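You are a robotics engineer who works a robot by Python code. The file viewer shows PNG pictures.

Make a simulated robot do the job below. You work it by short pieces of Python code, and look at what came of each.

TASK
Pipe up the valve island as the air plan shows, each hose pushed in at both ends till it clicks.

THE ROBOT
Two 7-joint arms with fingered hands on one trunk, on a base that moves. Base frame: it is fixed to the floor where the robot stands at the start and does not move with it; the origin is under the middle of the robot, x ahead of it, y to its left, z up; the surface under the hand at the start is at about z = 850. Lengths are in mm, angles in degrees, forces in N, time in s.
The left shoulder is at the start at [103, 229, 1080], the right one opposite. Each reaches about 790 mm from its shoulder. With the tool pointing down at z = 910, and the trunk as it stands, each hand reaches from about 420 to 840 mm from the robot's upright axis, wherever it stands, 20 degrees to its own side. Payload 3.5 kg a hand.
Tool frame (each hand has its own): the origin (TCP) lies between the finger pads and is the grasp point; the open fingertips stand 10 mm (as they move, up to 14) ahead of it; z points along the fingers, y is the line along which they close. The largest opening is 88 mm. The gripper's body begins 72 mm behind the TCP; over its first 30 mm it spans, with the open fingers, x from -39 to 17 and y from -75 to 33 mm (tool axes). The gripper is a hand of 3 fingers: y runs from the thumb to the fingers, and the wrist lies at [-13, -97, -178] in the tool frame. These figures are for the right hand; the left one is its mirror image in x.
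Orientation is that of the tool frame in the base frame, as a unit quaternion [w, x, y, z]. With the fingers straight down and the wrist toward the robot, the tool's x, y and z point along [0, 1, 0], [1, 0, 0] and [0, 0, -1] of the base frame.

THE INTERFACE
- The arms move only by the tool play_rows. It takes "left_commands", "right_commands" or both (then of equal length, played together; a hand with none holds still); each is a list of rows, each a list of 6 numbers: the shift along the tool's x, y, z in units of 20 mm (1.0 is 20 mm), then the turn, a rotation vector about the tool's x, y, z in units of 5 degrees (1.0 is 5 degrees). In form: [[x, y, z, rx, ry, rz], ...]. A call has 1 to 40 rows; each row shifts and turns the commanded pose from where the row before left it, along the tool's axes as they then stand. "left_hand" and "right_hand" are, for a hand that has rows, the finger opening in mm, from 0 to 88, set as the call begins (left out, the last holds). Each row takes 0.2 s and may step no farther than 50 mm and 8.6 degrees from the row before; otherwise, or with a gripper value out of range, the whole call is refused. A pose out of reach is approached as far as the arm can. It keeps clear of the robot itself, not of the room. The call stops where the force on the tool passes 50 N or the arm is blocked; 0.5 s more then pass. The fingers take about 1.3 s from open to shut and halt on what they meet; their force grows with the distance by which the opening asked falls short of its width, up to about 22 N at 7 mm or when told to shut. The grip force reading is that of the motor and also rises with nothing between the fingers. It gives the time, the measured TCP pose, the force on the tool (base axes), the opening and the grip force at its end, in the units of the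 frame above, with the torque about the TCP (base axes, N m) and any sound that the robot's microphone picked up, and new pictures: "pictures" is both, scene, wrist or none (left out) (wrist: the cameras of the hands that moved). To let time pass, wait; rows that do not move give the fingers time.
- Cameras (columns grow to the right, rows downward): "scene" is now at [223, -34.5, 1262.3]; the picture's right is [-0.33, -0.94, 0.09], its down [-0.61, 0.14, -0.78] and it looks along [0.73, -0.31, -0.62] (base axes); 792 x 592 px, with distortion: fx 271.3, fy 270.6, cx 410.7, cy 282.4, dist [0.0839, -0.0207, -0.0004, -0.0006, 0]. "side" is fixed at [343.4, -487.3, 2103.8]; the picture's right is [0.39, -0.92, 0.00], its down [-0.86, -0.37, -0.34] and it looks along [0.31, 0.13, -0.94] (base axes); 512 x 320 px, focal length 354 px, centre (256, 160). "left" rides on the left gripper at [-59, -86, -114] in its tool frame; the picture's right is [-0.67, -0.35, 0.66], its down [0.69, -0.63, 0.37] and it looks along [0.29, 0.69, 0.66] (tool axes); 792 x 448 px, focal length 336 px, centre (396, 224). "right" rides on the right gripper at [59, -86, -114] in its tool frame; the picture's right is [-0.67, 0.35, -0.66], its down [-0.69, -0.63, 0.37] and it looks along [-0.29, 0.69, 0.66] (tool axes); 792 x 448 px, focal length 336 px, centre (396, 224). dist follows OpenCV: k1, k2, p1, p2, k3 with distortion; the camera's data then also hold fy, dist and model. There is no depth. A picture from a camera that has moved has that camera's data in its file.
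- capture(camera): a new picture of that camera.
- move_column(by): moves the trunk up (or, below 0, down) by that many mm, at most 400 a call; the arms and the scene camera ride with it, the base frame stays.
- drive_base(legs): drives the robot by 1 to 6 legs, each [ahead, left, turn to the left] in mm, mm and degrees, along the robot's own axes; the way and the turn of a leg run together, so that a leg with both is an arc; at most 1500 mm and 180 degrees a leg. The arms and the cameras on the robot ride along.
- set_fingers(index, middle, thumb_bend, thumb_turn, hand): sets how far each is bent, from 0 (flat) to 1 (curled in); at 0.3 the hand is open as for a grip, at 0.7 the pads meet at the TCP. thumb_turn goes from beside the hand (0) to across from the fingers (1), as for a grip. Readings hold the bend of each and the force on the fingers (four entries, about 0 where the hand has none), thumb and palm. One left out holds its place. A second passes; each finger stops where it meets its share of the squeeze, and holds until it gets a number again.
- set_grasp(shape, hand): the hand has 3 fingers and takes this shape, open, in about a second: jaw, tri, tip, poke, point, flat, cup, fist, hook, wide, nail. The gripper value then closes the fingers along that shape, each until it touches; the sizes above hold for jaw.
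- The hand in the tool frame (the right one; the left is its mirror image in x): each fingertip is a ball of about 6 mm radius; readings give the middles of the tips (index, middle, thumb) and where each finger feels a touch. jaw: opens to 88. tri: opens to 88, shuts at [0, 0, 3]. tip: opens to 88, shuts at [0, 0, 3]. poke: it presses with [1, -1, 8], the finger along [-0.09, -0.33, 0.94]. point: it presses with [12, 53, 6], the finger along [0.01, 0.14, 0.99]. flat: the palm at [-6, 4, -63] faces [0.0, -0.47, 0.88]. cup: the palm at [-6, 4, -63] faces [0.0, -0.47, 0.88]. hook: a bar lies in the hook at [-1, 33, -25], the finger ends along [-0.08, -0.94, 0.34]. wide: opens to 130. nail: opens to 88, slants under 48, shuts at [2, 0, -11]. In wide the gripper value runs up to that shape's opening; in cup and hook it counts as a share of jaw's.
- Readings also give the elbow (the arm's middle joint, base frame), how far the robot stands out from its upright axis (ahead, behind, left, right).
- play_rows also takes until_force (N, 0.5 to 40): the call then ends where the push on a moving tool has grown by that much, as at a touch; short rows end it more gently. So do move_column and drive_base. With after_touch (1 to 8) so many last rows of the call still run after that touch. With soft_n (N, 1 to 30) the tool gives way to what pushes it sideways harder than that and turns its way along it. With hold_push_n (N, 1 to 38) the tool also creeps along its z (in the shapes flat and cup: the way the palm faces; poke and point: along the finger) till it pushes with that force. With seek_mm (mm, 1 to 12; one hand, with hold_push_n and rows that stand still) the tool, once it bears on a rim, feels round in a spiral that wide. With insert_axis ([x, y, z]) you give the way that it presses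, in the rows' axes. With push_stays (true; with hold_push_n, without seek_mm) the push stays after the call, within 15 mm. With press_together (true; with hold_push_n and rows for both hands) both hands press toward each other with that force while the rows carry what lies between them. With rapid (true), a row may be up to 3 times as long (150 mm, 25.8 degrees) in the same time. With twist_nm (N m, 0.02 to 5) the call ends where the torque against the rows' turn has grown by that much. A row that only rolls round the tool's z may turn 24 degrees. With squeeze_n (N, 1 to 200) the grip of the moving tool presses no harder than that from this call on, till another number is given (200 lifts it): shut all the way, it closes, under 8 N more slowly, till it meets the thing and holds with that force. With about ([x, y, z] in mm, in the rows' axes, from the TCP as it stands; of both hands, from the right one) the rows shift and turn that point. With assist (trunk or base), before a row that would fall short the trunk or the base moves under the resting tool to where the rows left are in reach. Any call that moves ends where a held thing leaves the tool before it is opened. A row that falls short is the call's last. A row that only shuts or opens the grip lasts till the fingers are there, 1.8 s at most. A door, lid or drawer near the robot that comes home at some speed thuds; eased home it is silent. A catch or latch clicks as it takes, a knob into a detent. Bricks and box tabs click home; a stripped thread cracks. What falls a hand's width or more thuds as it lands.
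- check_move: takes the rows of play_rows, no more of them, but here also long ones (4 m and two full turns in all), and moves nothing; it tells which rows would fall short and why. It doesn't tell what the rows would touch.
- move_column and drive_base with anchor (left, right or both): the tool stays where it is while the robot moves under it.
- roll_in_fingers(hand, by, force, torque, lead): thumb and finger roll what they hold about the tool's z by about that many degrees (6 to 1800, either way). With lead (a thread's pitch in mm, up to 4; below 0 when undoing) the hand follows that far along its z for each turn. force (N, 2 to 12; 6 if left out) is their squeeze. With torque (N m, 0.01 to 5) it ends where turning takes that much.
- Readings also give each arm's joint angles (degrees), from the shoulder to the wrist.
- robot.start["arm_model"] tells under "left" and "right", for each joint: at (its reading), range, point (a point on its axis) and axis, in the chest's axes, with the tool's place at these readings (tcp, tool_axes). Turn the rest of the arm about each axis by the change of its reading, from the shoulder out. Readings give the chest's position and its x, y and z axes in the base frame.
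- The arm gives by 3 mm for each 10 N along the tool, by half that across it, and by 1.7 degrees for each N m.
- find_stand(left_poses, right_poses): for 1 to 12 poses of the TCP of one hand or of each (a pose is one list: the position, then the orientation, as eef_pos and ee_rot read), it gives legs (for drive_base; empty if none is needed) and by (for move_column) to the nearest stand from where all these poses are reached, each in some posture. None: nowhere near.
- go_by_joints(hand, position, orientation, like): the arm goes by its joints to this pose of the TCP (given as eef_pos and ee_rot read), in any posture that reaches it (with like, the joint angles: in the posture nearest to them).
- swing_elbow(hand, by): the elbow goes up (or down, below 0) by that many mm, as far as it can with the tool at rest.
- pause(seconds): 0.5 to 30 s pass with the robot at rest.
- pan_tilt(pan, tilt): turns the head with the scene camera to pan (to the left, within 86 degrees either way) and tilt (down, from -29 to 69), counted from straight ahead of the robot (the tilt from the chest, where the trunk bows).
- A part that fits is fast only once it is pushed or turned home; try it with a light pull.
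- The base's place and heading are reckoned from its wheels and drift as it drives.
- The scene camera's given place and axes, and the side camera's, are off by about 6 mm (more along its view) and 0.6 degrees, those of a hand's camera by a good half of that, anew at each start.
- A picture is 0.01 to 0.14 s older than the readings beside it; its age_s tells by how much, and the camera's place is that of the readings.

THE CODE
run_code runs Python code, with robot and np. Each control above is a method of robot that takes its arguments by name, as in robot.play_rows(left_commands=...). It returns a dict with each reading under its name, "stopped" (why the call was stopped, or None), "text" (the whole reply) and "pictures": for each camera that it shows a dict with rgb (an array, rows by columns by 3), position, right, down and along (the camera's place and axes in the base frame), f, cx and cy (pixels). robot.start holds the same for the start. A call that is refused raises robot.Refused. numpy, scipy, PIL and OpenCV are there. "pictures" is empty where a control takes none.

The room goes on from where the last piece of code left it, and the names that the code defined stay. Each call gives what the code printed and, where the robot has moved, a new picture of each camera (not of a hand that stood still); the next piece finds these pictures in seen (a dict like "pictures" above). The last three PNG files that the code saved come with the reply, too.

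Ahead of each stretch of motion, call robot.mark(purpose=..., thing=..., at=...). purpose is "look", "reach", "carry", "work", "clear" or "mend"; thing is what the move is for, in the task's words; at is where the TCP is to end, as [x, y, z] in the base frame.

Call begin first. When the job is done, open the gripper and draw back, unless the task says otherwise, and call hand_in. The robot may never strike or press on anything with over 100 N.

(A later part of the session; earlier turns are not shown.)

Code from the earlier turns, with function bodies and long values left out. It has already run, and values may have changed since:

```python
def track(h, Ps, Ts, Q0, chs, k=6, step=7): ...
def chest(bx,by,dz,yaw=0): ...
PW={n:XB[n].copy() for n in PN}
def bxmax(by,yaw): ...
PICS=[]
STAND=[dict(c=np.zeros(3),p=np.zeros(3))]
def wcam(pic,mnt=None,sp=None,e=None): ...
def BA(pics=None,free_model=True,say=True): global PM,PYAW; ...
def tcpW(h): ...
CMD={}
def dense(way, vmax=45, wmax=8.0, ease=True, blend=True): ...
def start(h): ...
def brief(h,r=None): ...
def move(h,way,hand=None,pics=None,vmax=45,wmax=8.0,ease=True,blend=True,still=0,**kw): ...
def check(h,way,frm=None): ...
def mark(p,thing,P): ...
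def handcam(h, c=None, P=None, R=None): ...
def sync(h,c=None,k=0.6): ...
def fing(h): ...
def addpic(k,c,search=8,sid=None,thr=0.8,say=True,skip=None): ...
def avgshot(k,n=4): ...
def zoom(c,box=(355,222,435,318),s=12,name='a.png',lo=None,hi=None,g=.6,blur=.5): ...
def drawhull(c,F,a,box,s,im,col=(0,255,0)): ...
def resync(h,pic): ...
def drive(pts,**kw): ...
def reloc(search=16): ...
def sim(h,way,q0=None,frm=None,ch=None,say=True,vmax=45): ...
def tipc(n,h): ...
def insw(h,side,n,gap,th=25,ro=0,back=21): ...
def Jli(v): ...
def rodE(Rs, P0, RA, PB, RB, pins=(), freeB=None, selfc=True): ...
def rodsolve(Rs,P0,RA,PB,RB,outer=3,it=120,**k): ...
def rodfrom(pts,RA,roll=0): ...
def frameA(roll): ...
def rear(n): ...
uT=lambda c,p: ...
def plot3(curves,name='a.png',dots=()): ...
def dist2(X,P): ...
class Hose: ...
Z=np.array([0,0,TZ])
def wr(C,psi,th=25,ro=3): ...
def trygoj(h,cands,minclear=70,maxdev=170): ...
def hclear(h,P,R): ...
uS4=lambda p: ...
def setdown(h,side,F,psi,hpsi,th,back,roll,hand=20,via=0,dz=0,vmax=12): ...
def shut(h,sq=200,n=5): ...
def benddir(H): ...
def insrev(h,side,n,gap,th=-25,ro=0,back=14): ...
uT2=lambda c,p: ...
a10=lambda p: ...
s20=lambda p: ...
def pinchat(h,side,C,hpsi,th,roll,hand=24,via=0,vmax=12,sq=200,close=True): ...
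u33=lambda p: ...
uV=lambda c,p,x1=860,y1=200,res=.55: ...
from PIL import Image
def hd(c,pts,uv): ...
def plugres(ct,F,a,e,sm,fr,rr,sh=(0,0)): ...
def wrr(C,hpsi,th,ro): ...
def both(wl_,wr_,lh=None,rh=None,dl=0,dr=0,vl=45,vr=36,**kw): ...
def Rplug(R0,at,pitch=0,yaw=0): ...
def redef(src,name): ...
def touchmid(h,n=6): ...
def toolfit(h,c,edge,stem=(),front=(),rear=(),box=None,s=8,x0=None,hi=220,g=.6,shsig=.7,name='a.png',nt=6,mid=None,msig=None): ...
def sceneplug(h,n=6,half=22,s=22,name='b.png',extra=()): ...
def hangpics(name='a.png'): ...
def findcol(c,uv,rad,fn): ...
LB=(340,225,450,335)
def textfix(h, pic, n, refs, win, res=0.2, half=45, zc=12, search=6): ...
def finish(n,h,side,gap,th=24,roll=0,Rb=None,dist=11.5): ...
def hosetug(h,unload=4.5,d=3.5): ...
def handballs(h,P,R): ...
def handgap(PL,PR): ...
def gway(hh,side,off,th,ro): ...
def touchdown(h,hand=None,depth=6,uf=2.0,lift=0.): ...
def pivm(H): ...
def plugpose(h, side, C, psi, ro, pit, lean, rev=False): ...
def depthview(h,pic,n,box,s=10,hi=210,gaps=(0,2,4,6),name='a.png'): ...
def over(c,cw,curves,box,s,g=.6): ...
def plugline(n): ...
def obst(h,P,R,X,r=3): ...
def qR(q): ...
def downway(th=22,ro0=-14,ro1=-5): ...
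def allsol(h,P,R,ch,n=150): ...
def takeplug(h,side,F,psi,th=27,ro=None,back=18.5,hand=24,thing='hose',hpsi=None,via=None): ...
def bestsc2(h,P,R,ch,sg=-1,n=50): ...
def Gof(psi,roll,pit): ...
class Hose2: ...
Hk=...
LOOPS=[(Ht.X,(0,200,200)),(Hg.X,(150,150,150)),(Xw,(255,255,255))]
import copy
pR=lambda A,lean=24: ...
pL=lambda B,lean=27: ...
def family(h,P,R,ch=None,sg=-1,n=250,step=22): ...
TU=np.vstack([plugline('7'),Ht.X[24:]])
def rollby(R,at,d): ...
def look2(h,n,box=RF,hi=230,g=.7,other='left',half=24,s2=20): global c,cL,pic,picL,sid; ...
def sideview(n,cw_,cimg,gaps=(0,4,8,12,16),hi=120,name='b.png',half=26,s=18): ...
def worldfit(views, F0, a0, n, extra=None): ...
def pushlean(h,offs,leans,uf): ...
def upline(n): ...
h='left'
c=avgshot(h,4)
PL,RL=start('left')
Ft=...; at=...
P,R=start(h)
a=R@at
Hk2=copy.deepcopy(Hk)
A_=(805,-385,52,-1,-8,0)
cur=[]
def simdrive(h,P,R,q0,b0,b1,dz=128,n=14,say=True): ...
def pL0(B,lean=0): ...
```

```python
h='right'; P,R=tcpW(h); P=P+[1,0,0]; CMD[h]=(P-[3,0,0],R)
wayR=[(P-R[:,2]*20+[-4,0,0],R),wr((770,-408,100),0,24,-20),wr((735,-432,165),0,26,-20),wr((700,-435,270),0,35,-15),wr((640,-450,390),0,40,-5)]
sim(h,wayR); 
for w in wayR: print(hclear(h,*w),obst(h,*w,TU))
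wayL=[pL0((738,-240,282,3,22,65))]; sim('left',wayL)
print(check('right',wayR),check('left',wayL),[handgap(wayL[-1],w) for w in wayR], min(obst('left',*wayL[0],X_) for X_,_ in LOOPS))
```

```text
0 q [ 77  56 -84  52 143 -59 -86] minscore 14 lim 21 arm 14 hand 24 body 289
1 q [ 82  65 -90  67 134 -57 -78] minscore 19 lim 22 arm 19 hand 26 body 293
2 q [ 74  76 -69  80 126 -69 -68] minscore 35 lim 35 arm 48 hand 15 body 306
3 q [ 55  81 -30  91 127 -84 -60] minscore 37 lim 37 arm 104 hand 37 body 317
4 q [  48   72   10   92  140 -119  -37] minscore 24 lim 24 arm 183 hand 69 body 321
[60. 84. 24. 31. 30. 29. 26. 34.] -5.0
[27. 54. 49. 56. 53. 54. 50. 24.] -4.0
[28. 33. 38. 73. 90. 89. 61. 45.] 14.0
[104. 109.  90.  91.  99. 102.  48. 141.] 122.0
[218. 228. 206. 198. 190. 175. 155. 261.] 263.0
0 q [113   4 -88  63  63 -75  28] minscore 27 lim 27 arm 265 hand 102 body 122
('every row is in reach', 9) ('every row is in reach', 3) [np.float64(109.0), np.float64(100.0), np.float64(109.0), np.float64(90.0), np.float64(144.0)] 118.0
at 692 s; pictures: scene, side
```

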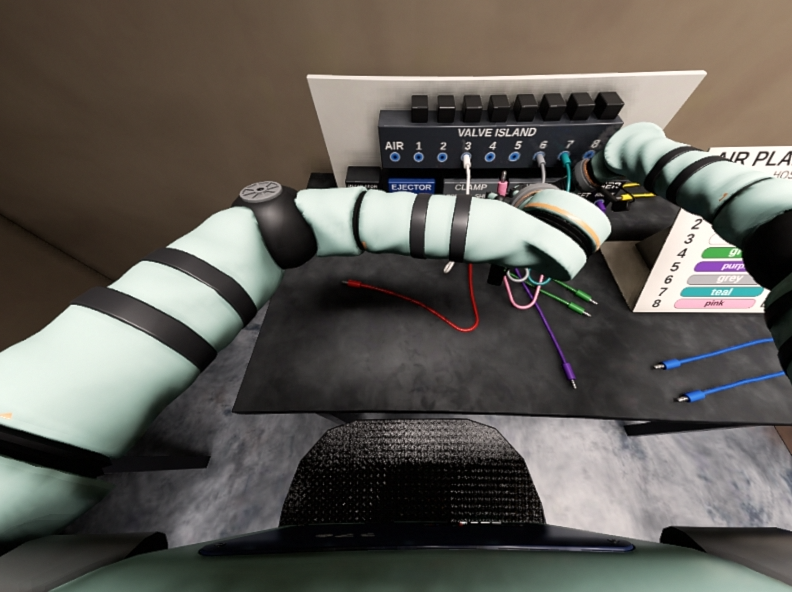

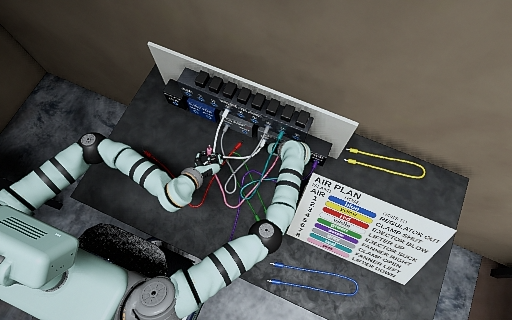

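```python
wayR=[(P-R[:,2]*20+[-4,0,0],R),wr((772,-406,100),0,24,-21),wr((742,-425,165),0,25,-23),wr((705,-428,270),0,34,-18),wr((640,-450,390),0,40,-5)]
print(np.round(sim(h,wayR,say=False)[1]))
mark('clear','pink hose',wayR[-1][0])
r=both(wayL,wayR,rh=22,dr=2,dl=9,vr=28,vl=18); fing('left')
```

```text
[[14. 24.]
 [20. 31.]
 [37. 22.]
 [40. 46.]
 [24. 72.]]
left t=698.3 P=[ 747.  -241.3 1130. ] F=[ 0.4 -0.5 -0.2] M=[-0.03  0.   -0.01] w=8.4 g=10.2 q=[ 98   0 -66  62  47 -85  16] el=[ 494.   54. 1206.] err=[-1.1 -4.9  0.1] 0.5deg
right t=698.3 P=[ 644.1 -446.  1233.9] F=[ 0.3  1.3 -0.2] M=[0.   0.02 0.01] w=23.0 g=0.0 q=[ 86 105 -61  96 156 -75 -72] el=[ 266. -573. 1302.] err=[-4.1  3.5  0.4] 0.2deg
  tips [[-4.6, 7.7, -11.5], [7.3, -1.9, -48.7], [-2.6, -13.1, -11.4]] ff [8.3, 0.0, 0.1, 0.0, 8.1, 0.0] touch [[-3.4, 4.7, -11.3], None, [-2.8, -8.6, -11.1]]
at 698 s; pictures: scene, right, left, side
```

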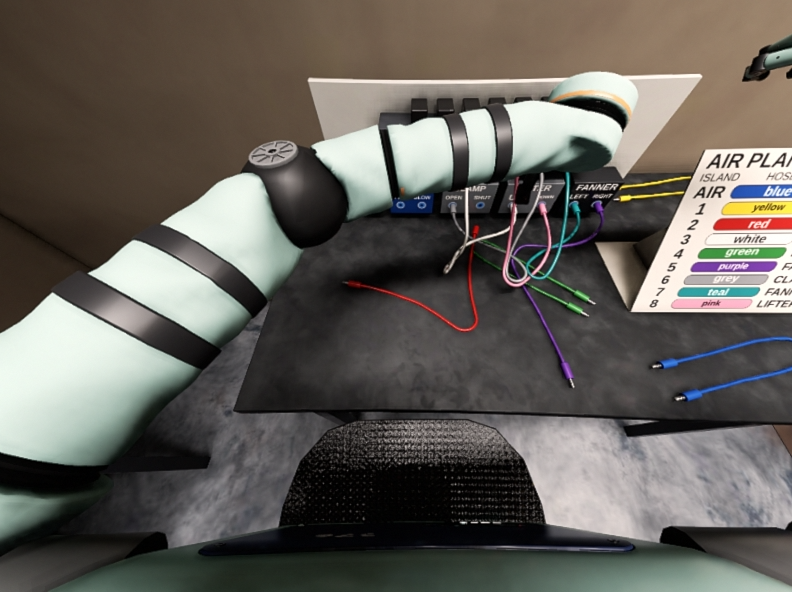

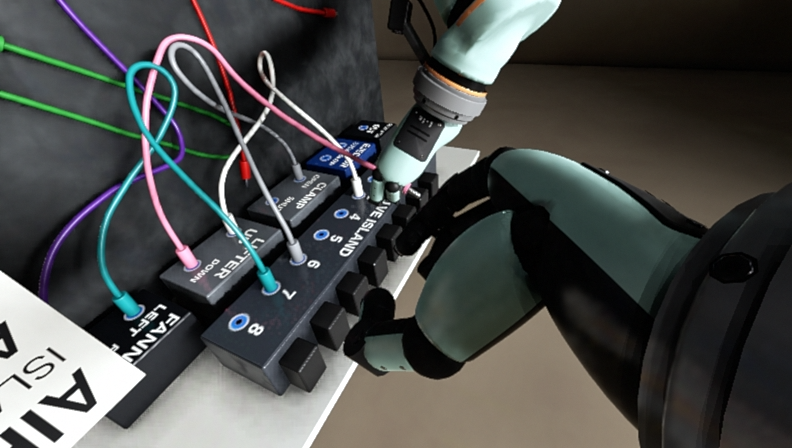

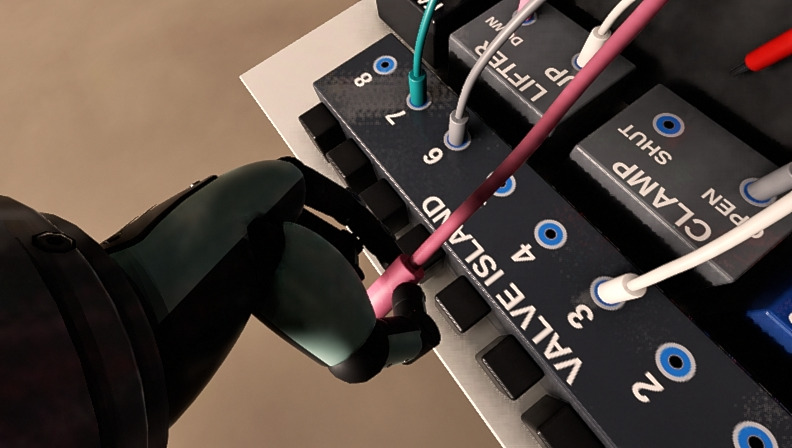

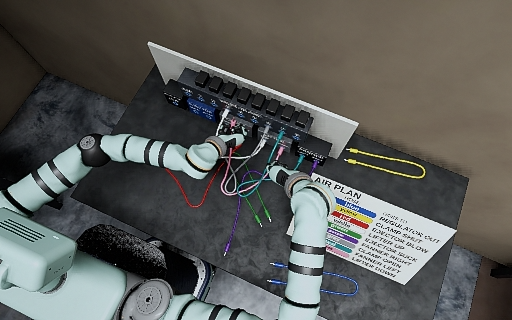

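```python
print([round(bxmax(y,a)) for y,a in ((-300,-9),(-550,-18))])
mark('carry','pink hose',insw('left',-1,'8',30,10,65)[0])
r=drive([(138,-300,-8),(134,-550,-18)],anchor='left'); brief('left'); fing('left'); brief('right')
cwS=reloc()
h='left'; c=avgshot(h,4); zoom(c,LB,10,'a.png',hi=200,g=.7)
```

```text
[146, 135]
legs [[-3.6, -243.9, -8.0], [52.4, -244.8, -10.0]]
left t=709.1 P=[ 745.7 -239.4 1129.8] F=[ 0.2 -1.  -0.2] M=[ 0.   -0.03  0.01] w=8.2 g=9.9 q=[ 50 118 -55 123  40 -28   9] el=[ 338.  -75. 1318.]
  tips [[-3.6, 8.0, -10.3], [7.3, -1.9, -48.7], [-2.6, -13.1, -11.4]] ff [7.6, 0.0, 0.0, 0.1, 7.4, 0.0] touch [[-3.2, 4.4, -9.8], None, [-3.0, -8.8, -11.5]]
right t=709.1 P=[  475.9 -1069.   1235.2] F=[-0.4 -0.3 -0.8] M=[ 0.01 -0.03  0.  ] w=23.0 g=0.1 q=[ 90 105 -66  95 157 -76 -72] el=[   75. -1077.  1300.]
scene 7 ports; offset [ 0.1  4.7 -1.8] spread [0.  2.6 1.6] ncc 0.91 
rms 0.15 panel [ 827.05   -1.04 1027.82  902.8 ] +- [0. 0. 0. 0.] pitch -49.97 stand [ 0.88  7.44 -1.22] +- [1.46 1.24 0.14]
base [ 133.7 -545.4  -18.1]
at 709 s; pictures: scene, right, side, a.png
```

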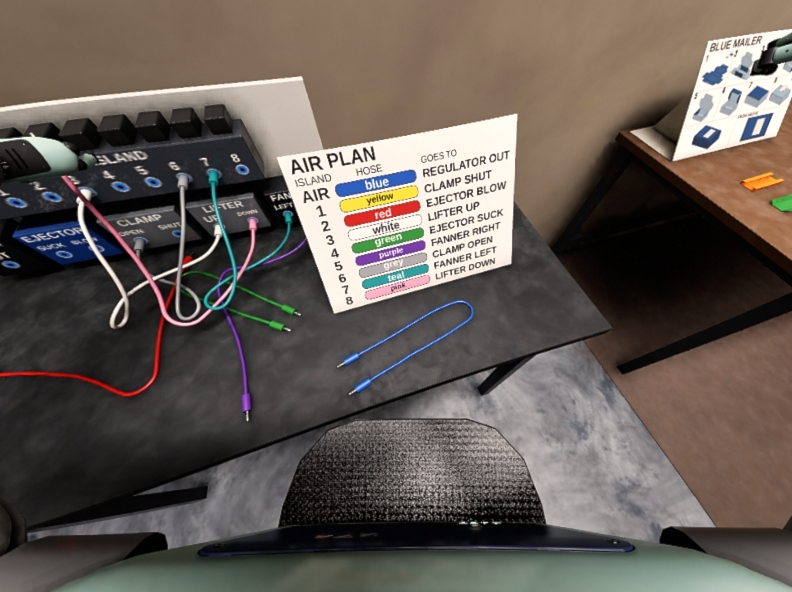

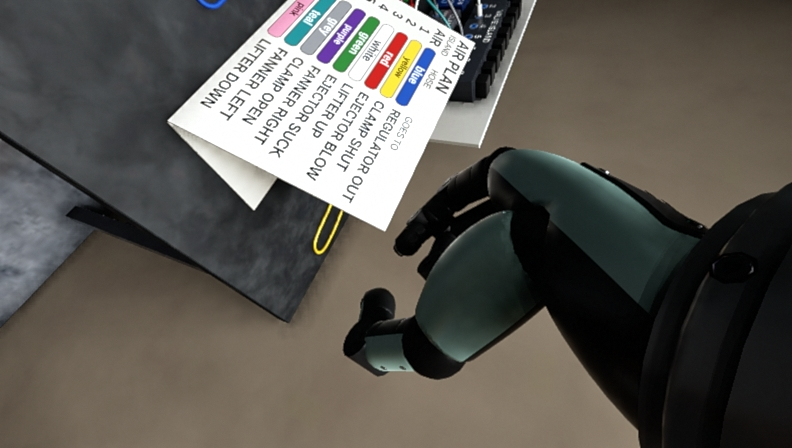

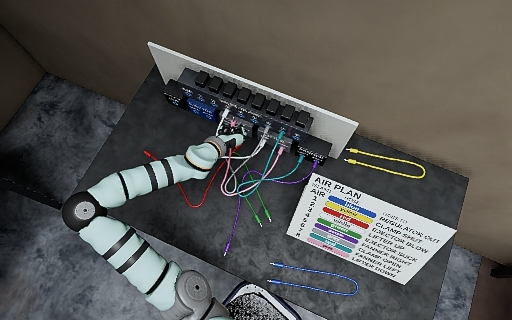

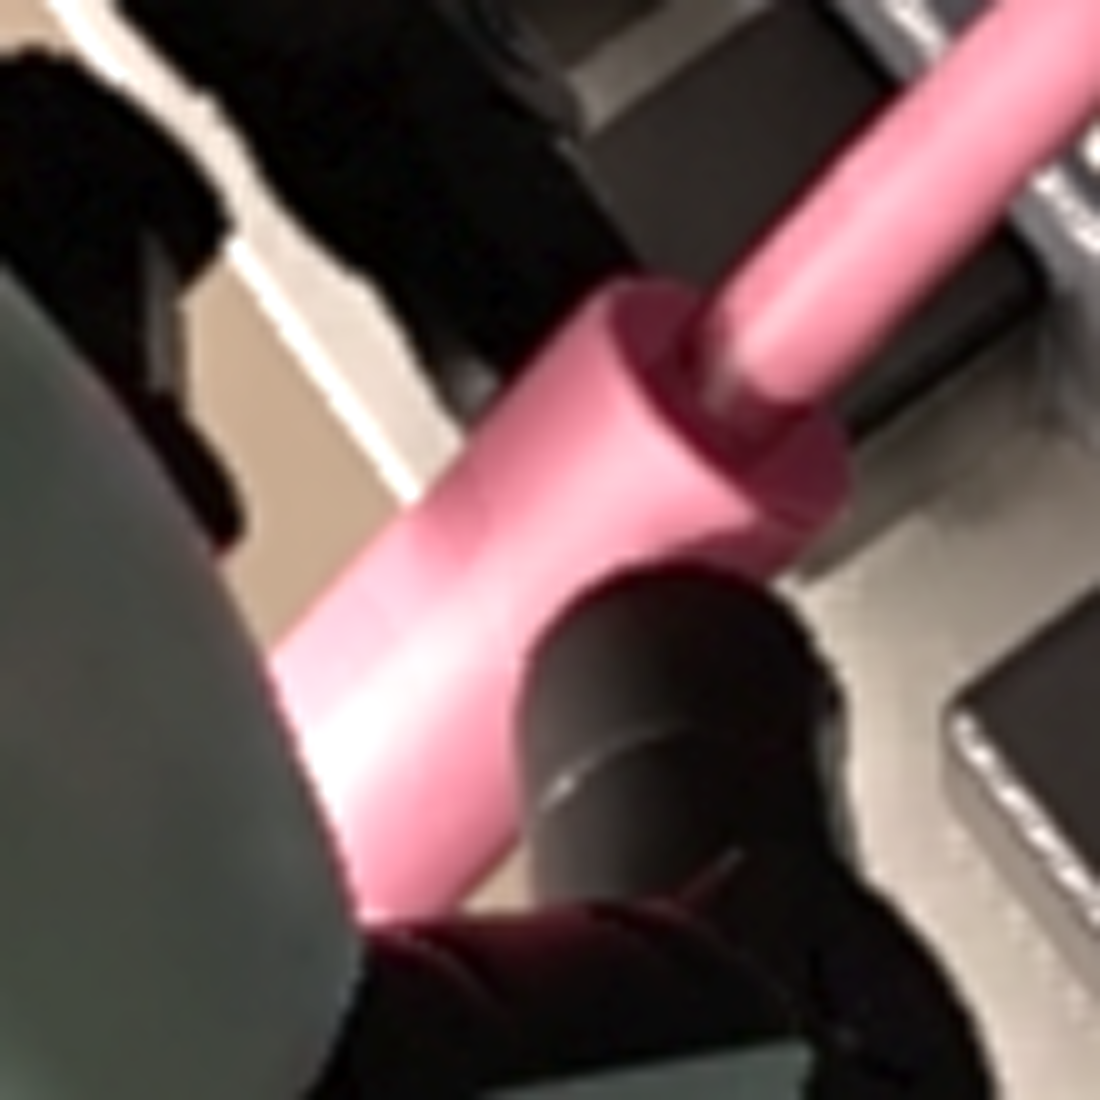

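```python
sync(h,c)
way=[pL0((745,-335,278,0,50,54)),pL0((757,-408,228,0,64,32)),pL0((764,-422,176,-1,64,8),4)]
sim(h,way+[pL0((792,-425,177,-1,64,0),8),pL0((808,-425,177,-1,60,0),20)]); print(check(h,way))
for w in dense([start(h)]+way,20,6)[4:]: print(hclear(h,*w),end=' ')
print(hclear(h,*pL0((792,-425,177,-1,64,0),8)),hclear(h,*pL0((808,-425,177,-1,60,0),20)))
```

```text
0 q [  52   68  -27  116   75 -124   16] minscore 21 lim 21 arm 182 hand 74 body 288
1 q [  85   57  -70   90  103 -132   30] minscore 31 lim 31 arm 80 hand 30 body 286
2 q [  95   48  -92   69  118 -115    4] minscore 40 lim 40 arm 48 hand 22 body 266
3 q [  94   41  -90   52  120 -117  -11] minscore 32 lim 32 arm 53 hand 20 body 256
4 q [  95   48  -92   63  111 -103  -20] minscore 38 lim 38 arm 55 hand 10 body 262
('every row is in reach', 10)
[166. 161. 129. 126.  96.  76. 120. 151.] [143. 138. 108. 106.  88.  70. 115. 131.] [122. 116.  86.  86.  79.  62. 109. 112.] [101.  94.  66.  67.  64.  55. 101.  94.] [79. 72. 47. 51. 55. 50. 92. 76.] [59. 51. 32. 41. 51. 46. 81. 61.] [49. 41. 26. 40. 49. 46. 73. 53.] [40. 32. 23. 42. 49. 46. 65. 47.] [31. 25. 24. 48. 49. 47. 59. 41.] [25. 23. 28. 52. 48. 48. 54. 38.] [23. 22. 31. 51. 48. 48. 52. 37.] [34. 47. 27. 29. 29. 26. 20. 63.] [49. 53. 26. 25. 24. 16. 10. 54.]
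at 709 s; pictures: scene, side
```

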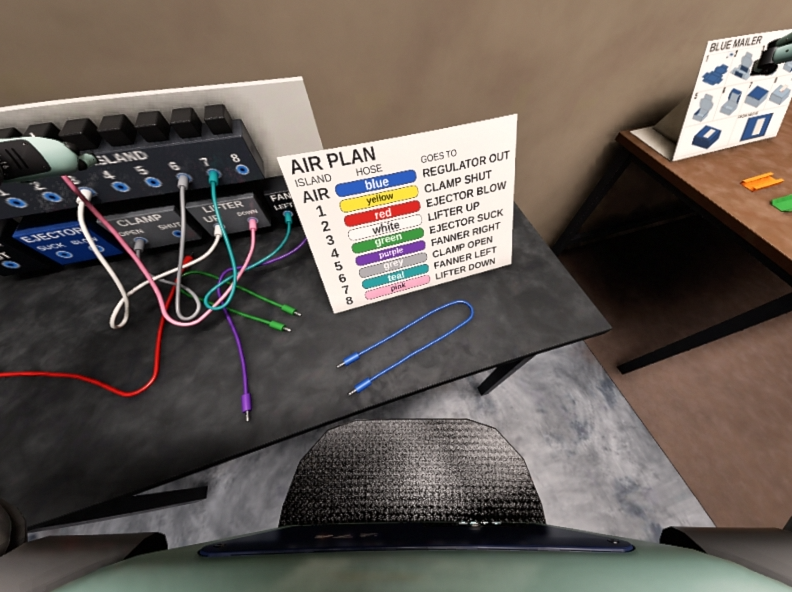

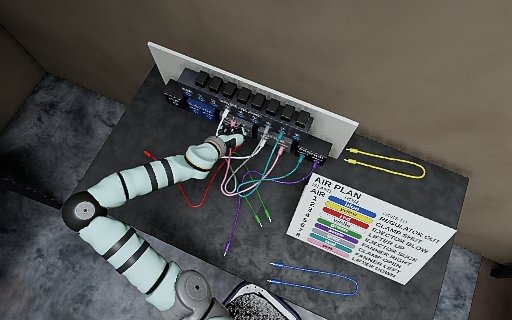

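```python
mark('carry','pink hose',way[-1][0])
r=move(h,way,vmax=26,wmax=7); fing(h)
c=avgshot(h,4); pic=addpic(h,c,search=12,thr=.7); zoom(c,LB,10,'a.png',hi=200,g=.7)
cS=avgshot('scene',4); zoom(cS,(180,110,300,230),8,'b.png',hi=230,g=.7)
```

```text
left t=712.2 P=[ 765.9 -413.9 1021. ] F=[-0.1  0.3  0.8] M=[-0.02 -0.01 -0.01] w=8.4 g=9.7 q=[  80   47  -65   71  113 -137   14] el=[ 564. -302. 1183.] err=[-1.3 -1.1 -0.5] 0.1deg
   left_touch : [[-3.2, 5.0, -10.7], None, [-3.3, -9.0, -12.0]]
   left joints allow a turn about the tool's z of : [50.0, -140.0]
  tips [[-2.5, 8.0, -11.3], [7.1, -1.0, -50.0], [-2.6, -13.1, -11.4]] ff [8.5, 0.1, 0.0, 0.0, 8.5, 0.1] touch [[-3.2, 5.0, -10.7], None, [-3.3, -9.0, -12.0]]
left 4 ports; offset [-0.  -0.2  0.1] spread [0.  1.  0.2] ncc 0.87 {'OUT': ([-0.9, 0.2], 0.87, 0.51), 'SUCK': ([-0.4, 0.1], 0.91, 1.0), 'BLOW': ([-0.1, 0.0], 0.93, 1.0), 'SHUT': ([0.8, -0.2], 0.92, 1.0)}
at 714 s; pictures: scene, left, side, a.png, b.png
```

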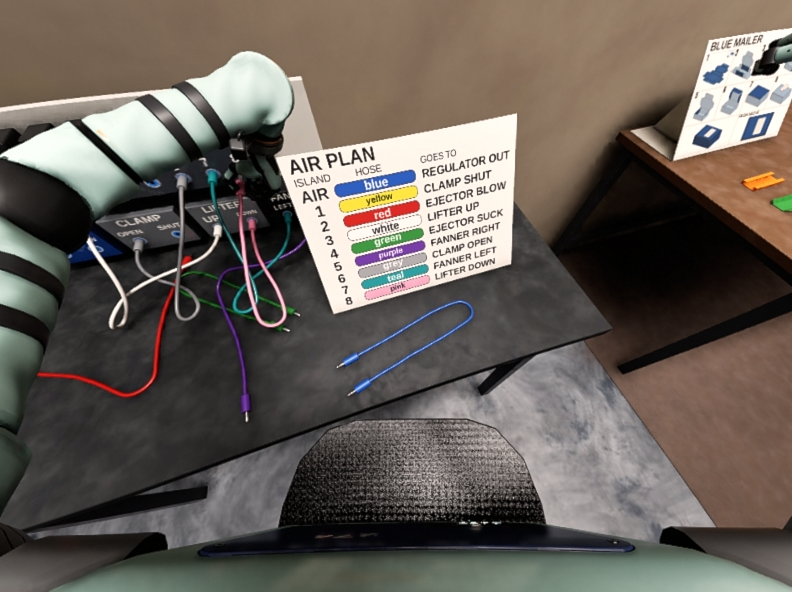

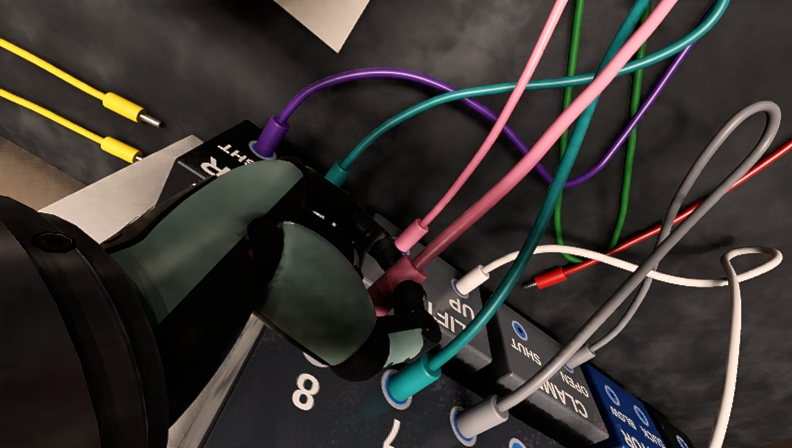

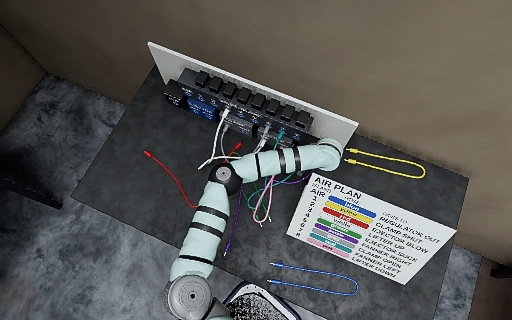

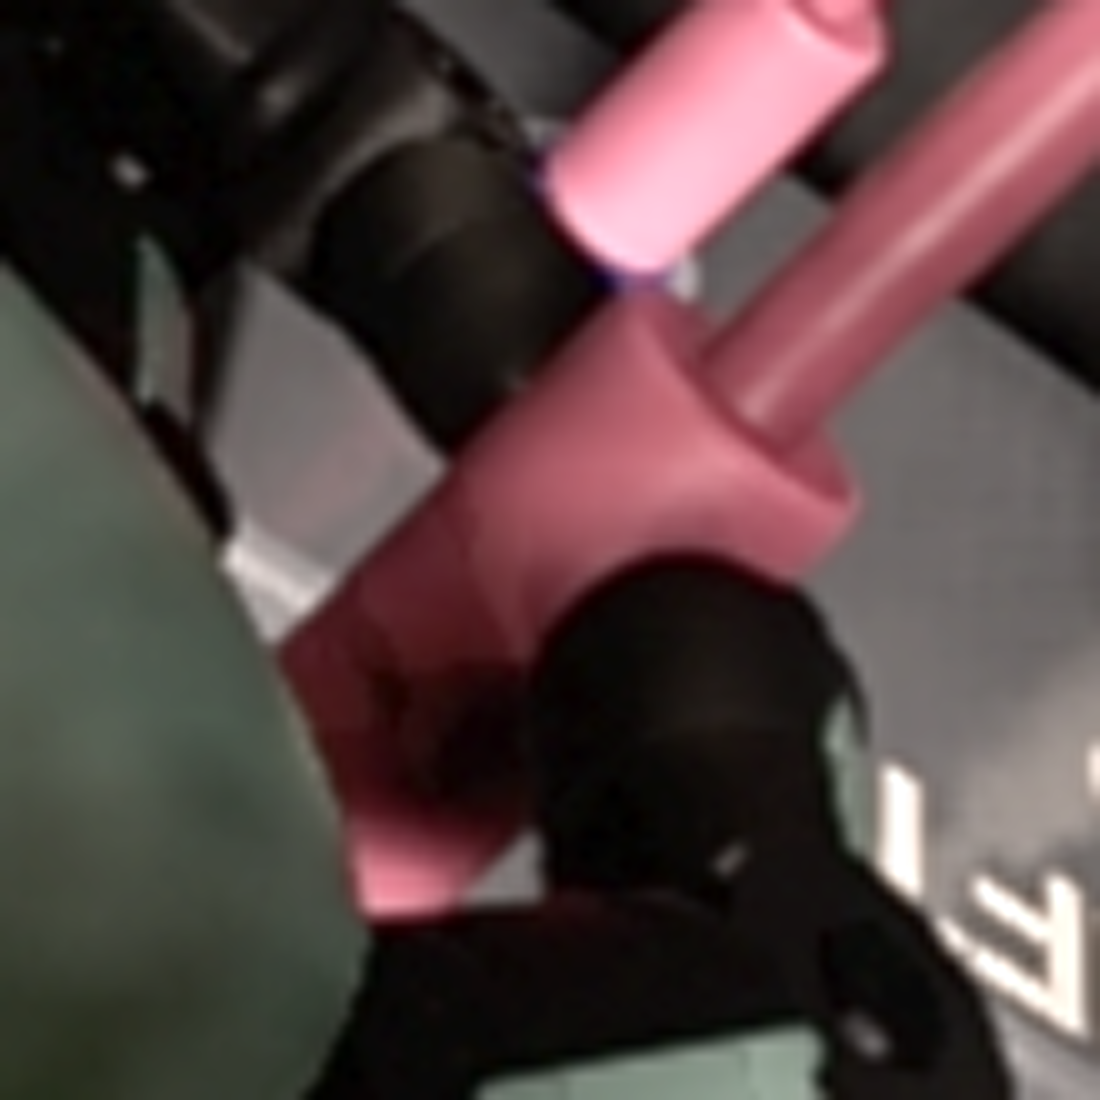

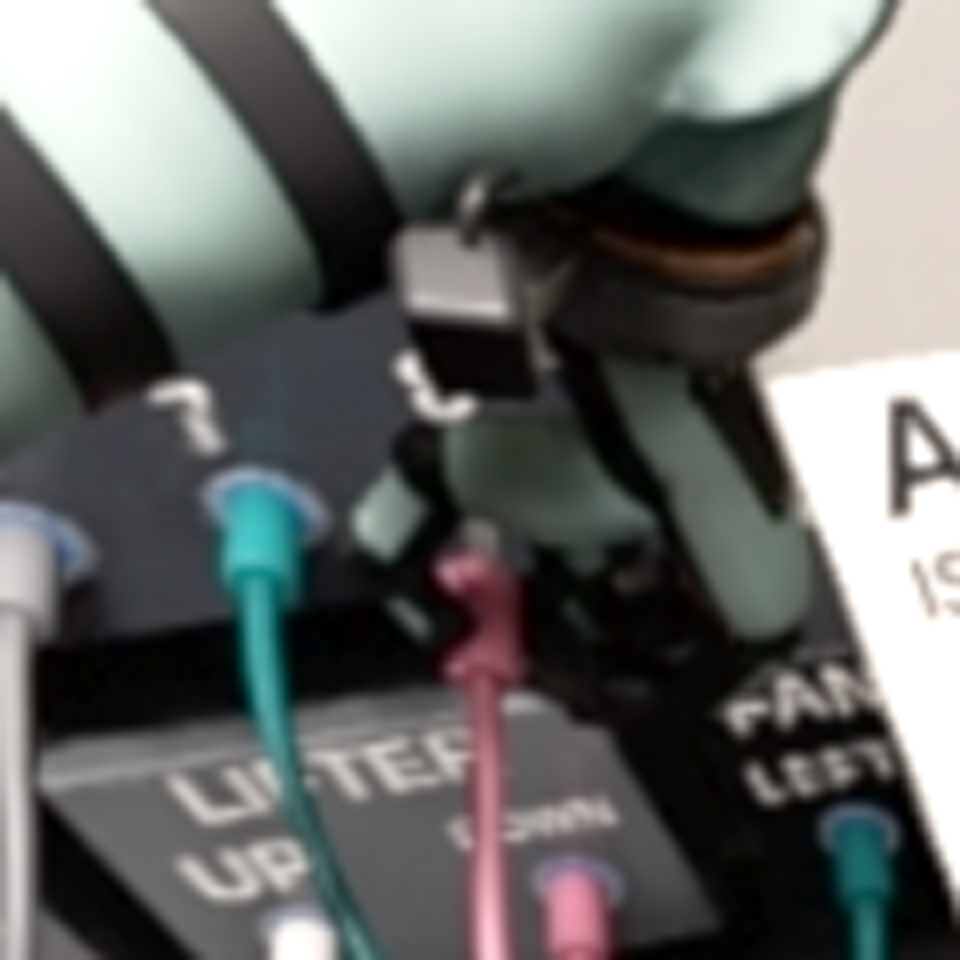

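```python
sid=len(STAND)-1
print([(i,p['k'],round(np.linalg.norm(wcam(p)['position']-PW['8']))) for i,p in enumerate(PICS) if '8' in p['obs'] and p['k']!='scene' and np.linalg.norm(wcam(p)['position']-PW['8'])<260])
Ft,at=toolfit(h,c,[(580,322),(515,385),(447,462),(360,560),(282,645),(822,558),(790,580),(530,835),(460,900)],rear=[(625,292),(660,292),(705,320),(830,430),(858,490),(640,320),(690,385),(750,445),(830,500)],box=LB,s=10,x0=(Ft,at),hi=200,g=.7,nt=2)
BA([p for p in PICS if p['s']==sid],free_model=False); resync(h,pic); tipc('8',h)
cw_,box=sceneplug(h,6,half=20,s=24)
```

```text
[(28, 'left', 251), (35, 'left', 248), (37, 'left', 249), (45, 'left', 216), (46, 'left', 215), (142, 'right', 164), (150, 'right', 226), (152, 'right', 208), (155, 'right', 206), (157, 'right', 200), (158, 'right', 196), (159, 'right', 193), (160, 'right', 196)]
front [ 16.1  -4.2 -12.3] axis [ 0.99 -0.1  -0.07] +- [0.7 0.6] lean -4.1 yaw -6.0 shift/bias [-0.  -0.1 -0.1] tip [ 31.5  -5.8 -13.4] +- [0.4 0.6 0.7]
  res [ 0.7  1.5  0.4 -1.  -1.7  2.1  0.3 -0.8 -1.7  0.5 -1.2 -0.9  1.3  0.1 -0.1 -0.2 -0.2 -0.5 -0.  -0.1 -0.   0.1 -0.2 -0.1 -0.  -0.1] pinch behind front 19.5 mid [ -3.2  -2.1 -11. ] 2
rms 0.21 panel [ 827.05   -1.04 1027.82  902.8 ] +- [0. 0. 0. 0.] pitch -49.97 stand [ 0.92  6.75 -1.23] +- [1.01 1.01 0.1 ]
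  tip (est) rel port [-28.4  -0.2   9.1] heading -4.8 pitch 16.9
at 717 s; pictures: a.png, b.png
```

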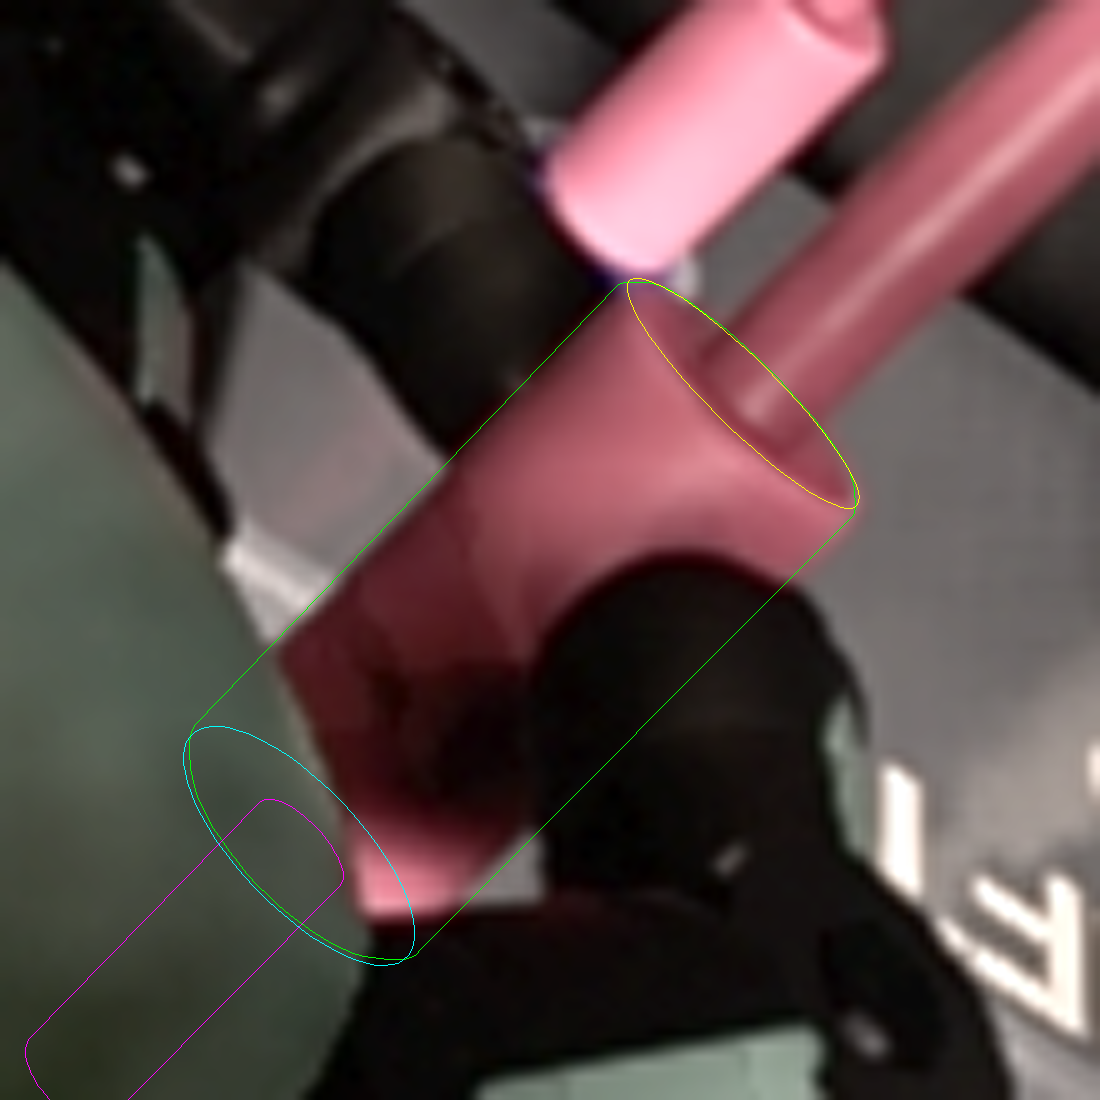

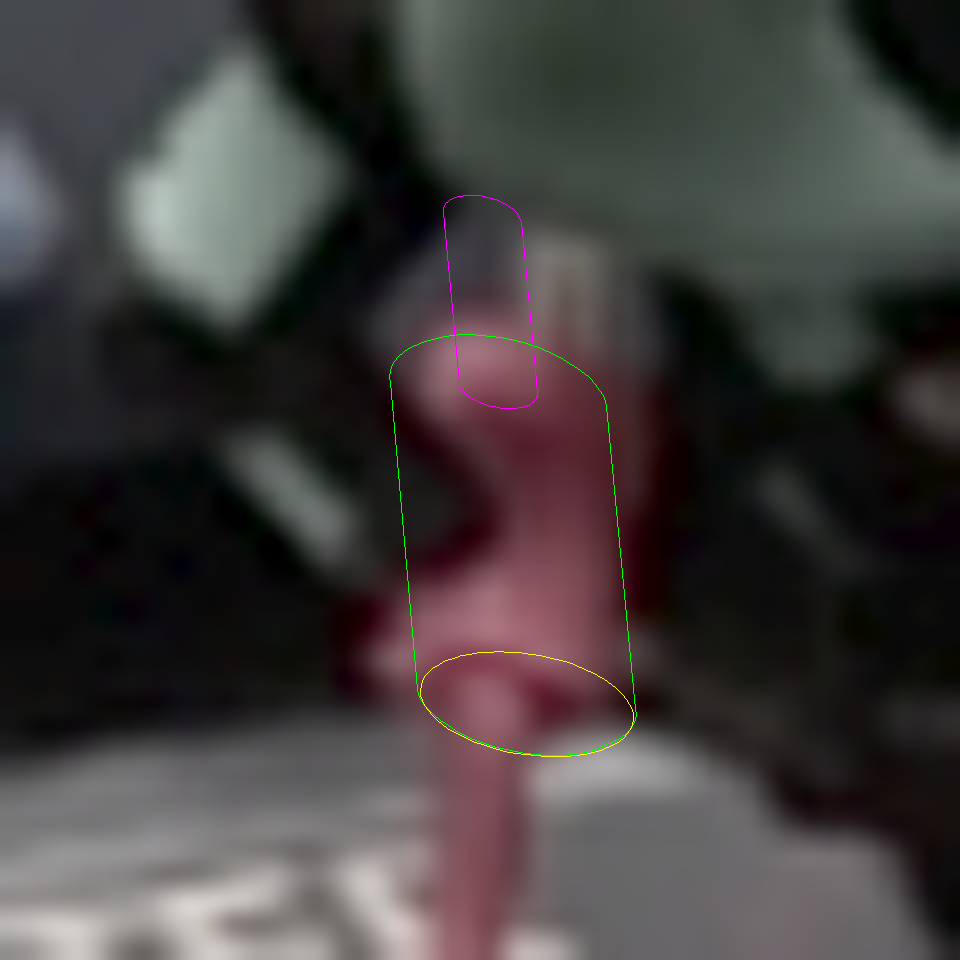

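```python
c=avgshot(h,4); pic=addpic(h,c,search=12,thr=.7)
ct=handcam(h,c,np.zeros(3),np.eye(3)); Image.fromarray(drawhull(ct,Ft,at,LB,10,zoom(c,LB,10,None,hi=200,g=.7))).save('a.png')
cw_,box=sceneplug(h,6,half=20,s=24)
```

```text
left 4 ports; offset [-0.  -1.3  0.2] spread [0.  1.3 0.3] ncc 0.86 {'OUT': ([-2.3, 0.4], 0.86, 0.5), 'SUCK': ([-1.6, 0.3], 0.91, 1.0), 'BLOW': ([-1.0, 0.2], 0.92, 1.0), 'SHUT': ([-0.0, -0.1], 0.93, 1.0)}
at 719 s; pictures: a.png, b.png
```

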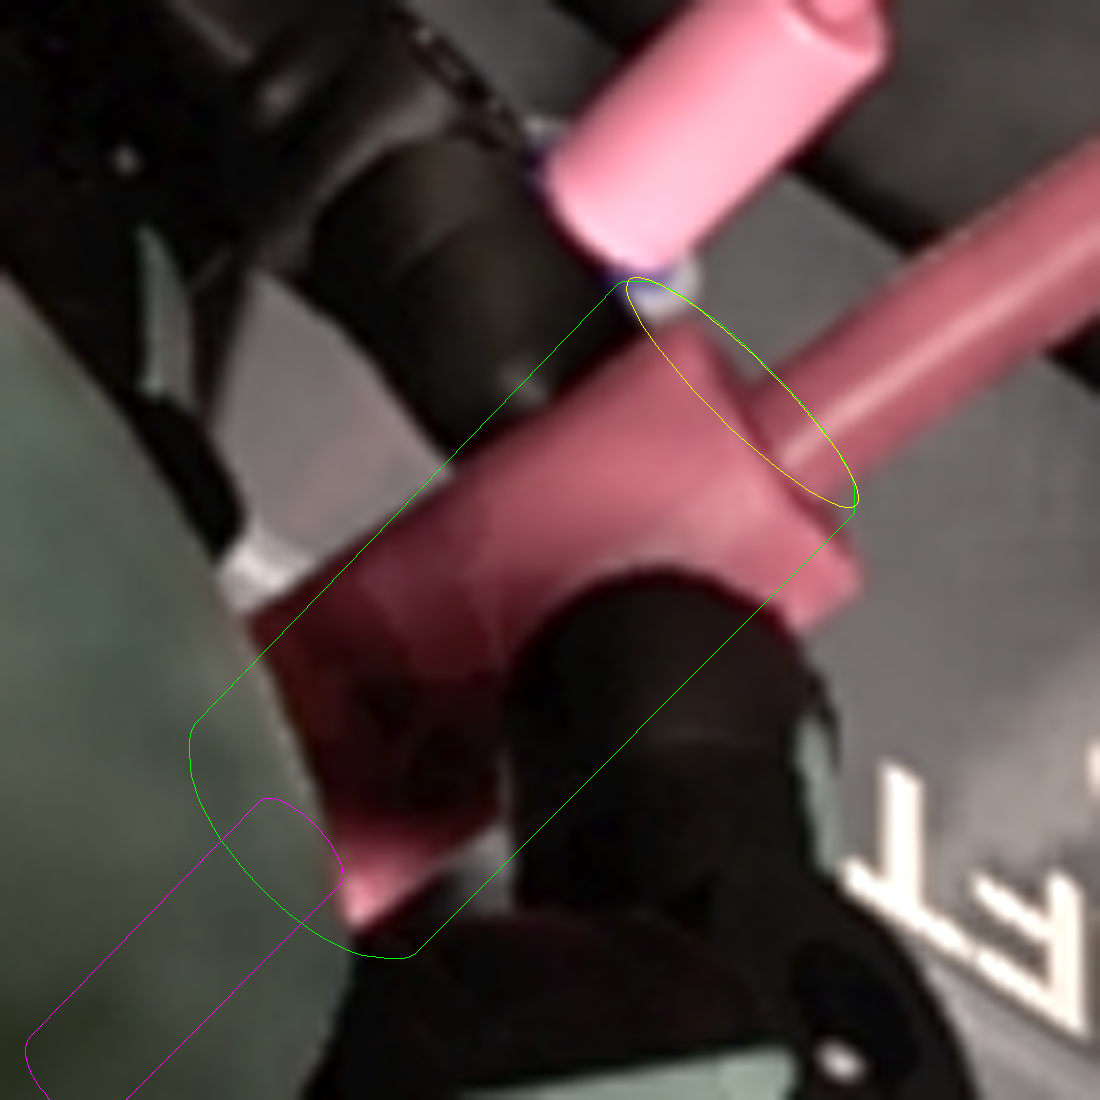

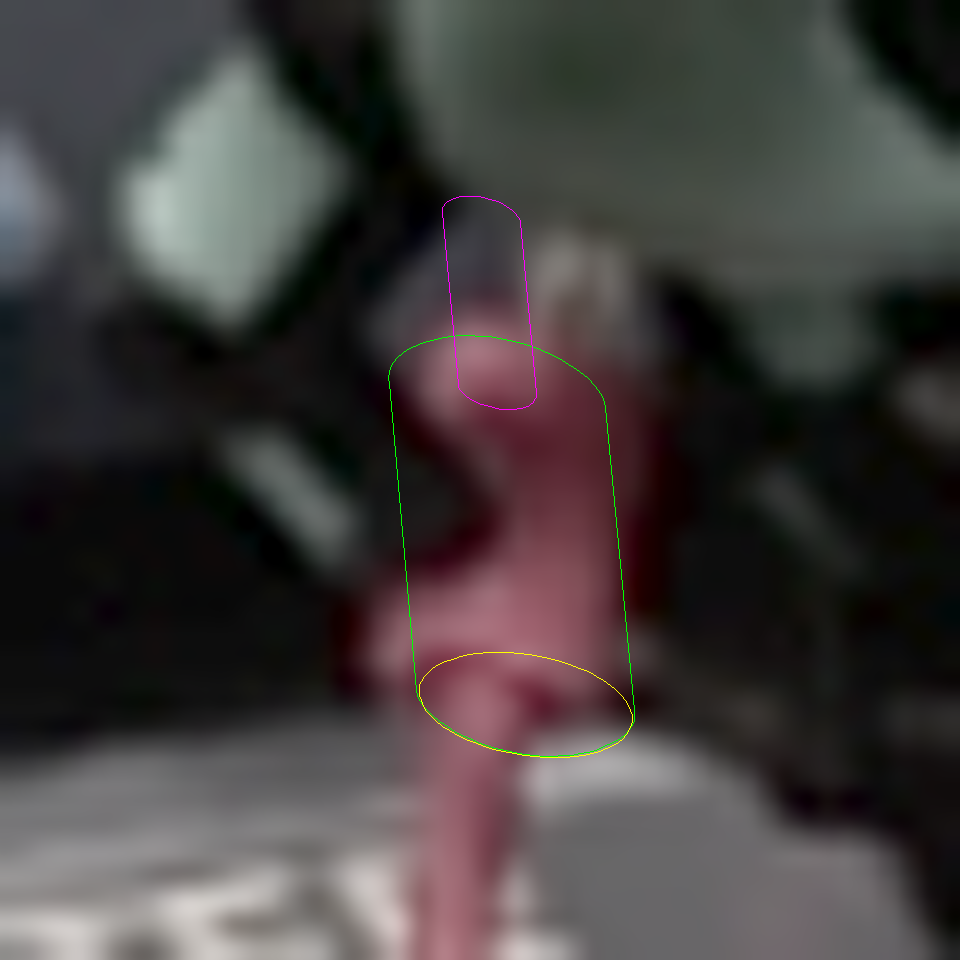

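```python
Ft,at=toolfit(h,c,[(640,340),(555,398),(455,467),(350,545),(250,620),(825,617),(800,635),(500,828),(430,878),(372,922)],rear=[(672,322),(700,325),(745,385),(850,545),(862,585),(725,400),(790,490)],box=LB,s=10,x0=(Ft,np.array([.96,-.1,-.25])),hi=200,g=.7,nt=2)
BA([p for p in PICS if p['s']==sid],free_model=False); resync(h,pic); tipc('8',h)
cw_,box=sceneplug(h,6,half=20,s=24)
# hinge model
def hinge(Hh,A,Bpos,psi,ro,pit,say=True):
    # B end free to turn about the pinch axis
    Hh.go(A,np.r_[Bpos,psi,ro,pit]); G=Gof(psi,ro,pit); PA,RA=Hh.endA(np.array(A,float)); n=Hh.off.T@[0,1,0]; PB=np.array(Bpos)+Z-9*G[:,0]
    Rs=rodsolve(Hh.Rs,PA,RA,PB,G@Hh.off,outer=8,freeB=n); a=Rs[-1][:,0]; X=rodE(Rs,PA,RA,PB,G@Hh.off,freeB=n)[2]
    if say: print(Bpos,'ro',ro,'psi',psi,'pit',pit,'-> heading %.0f pitch %.0f'%(np.degrees(np.arctan2(a[1],a[0])),np.degrees(np.arcsin(a[2]))),'apex',(X[22]-Z).round())
    return X
for Bp,psi,ro,pit in (((764,-422,176),-1,64,14),((790,-420,172),-1,64,8),((790,-420,172),-1,75,5),((790,-420,172),-1,85,0)):
    hinge(Hk2,A_,Bp,psi,ro,pit)
```

```text
front [ 16.3  -3.4 -16. ] axis [ 0.96 -0.03 -0.28] +- [0.8 0.6] lean -16.3 yaw -1.9 shift/bias [-0.3 -0.6 -0. ] tip [ 31.1  -3.9 -20.3] +- [0.4 0.5 0.7]
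  res [ 0.4  0.6  0.6 -0.4 -1.6  1.1  1.3 -1.2 -0.8  0.1  2.   0.7 -0.   0.   0.9 -0.3 -1.1 -0.5 -0.8 -0.4  1.4 -1.  -0.1 -0.1 -0.1] pinch behind front 20.1 mid [ -3.2  -2.1 -11. ] 2
rms 0.2 panel [ 827.05   -1.04 1027.82  902.8 ] +- [0. 0. 0. 0.] pitch -49.97 stand [ 0.83  6.29 -1.21] +- [0.78 0.88 0.08]
  tip (est) rel port [-29.6  -7.5  10.2] heading -18.2 pitch 18.0
(764, -422, 176) ro 64 psi -1 pit 14 -> heading -22 pitch 25 apex [ 548. -389.   28.]
(790, -420, 172) ro 64 psi -1 pit 8 -> heading -18 pitch 18 apex [ 549. -390.   64.]
(790, -420, 172) ro 75 psi -1 pit 5 -> heading -16 pitch 11 apex [ 548. -396.   67.]
(790, -420, 172) ro 85 psi -1 pit 0 -> heading -11 pitch 4 apex [ 547. -409.   70.]
at 719 s; pictures: a.png, b.png
```

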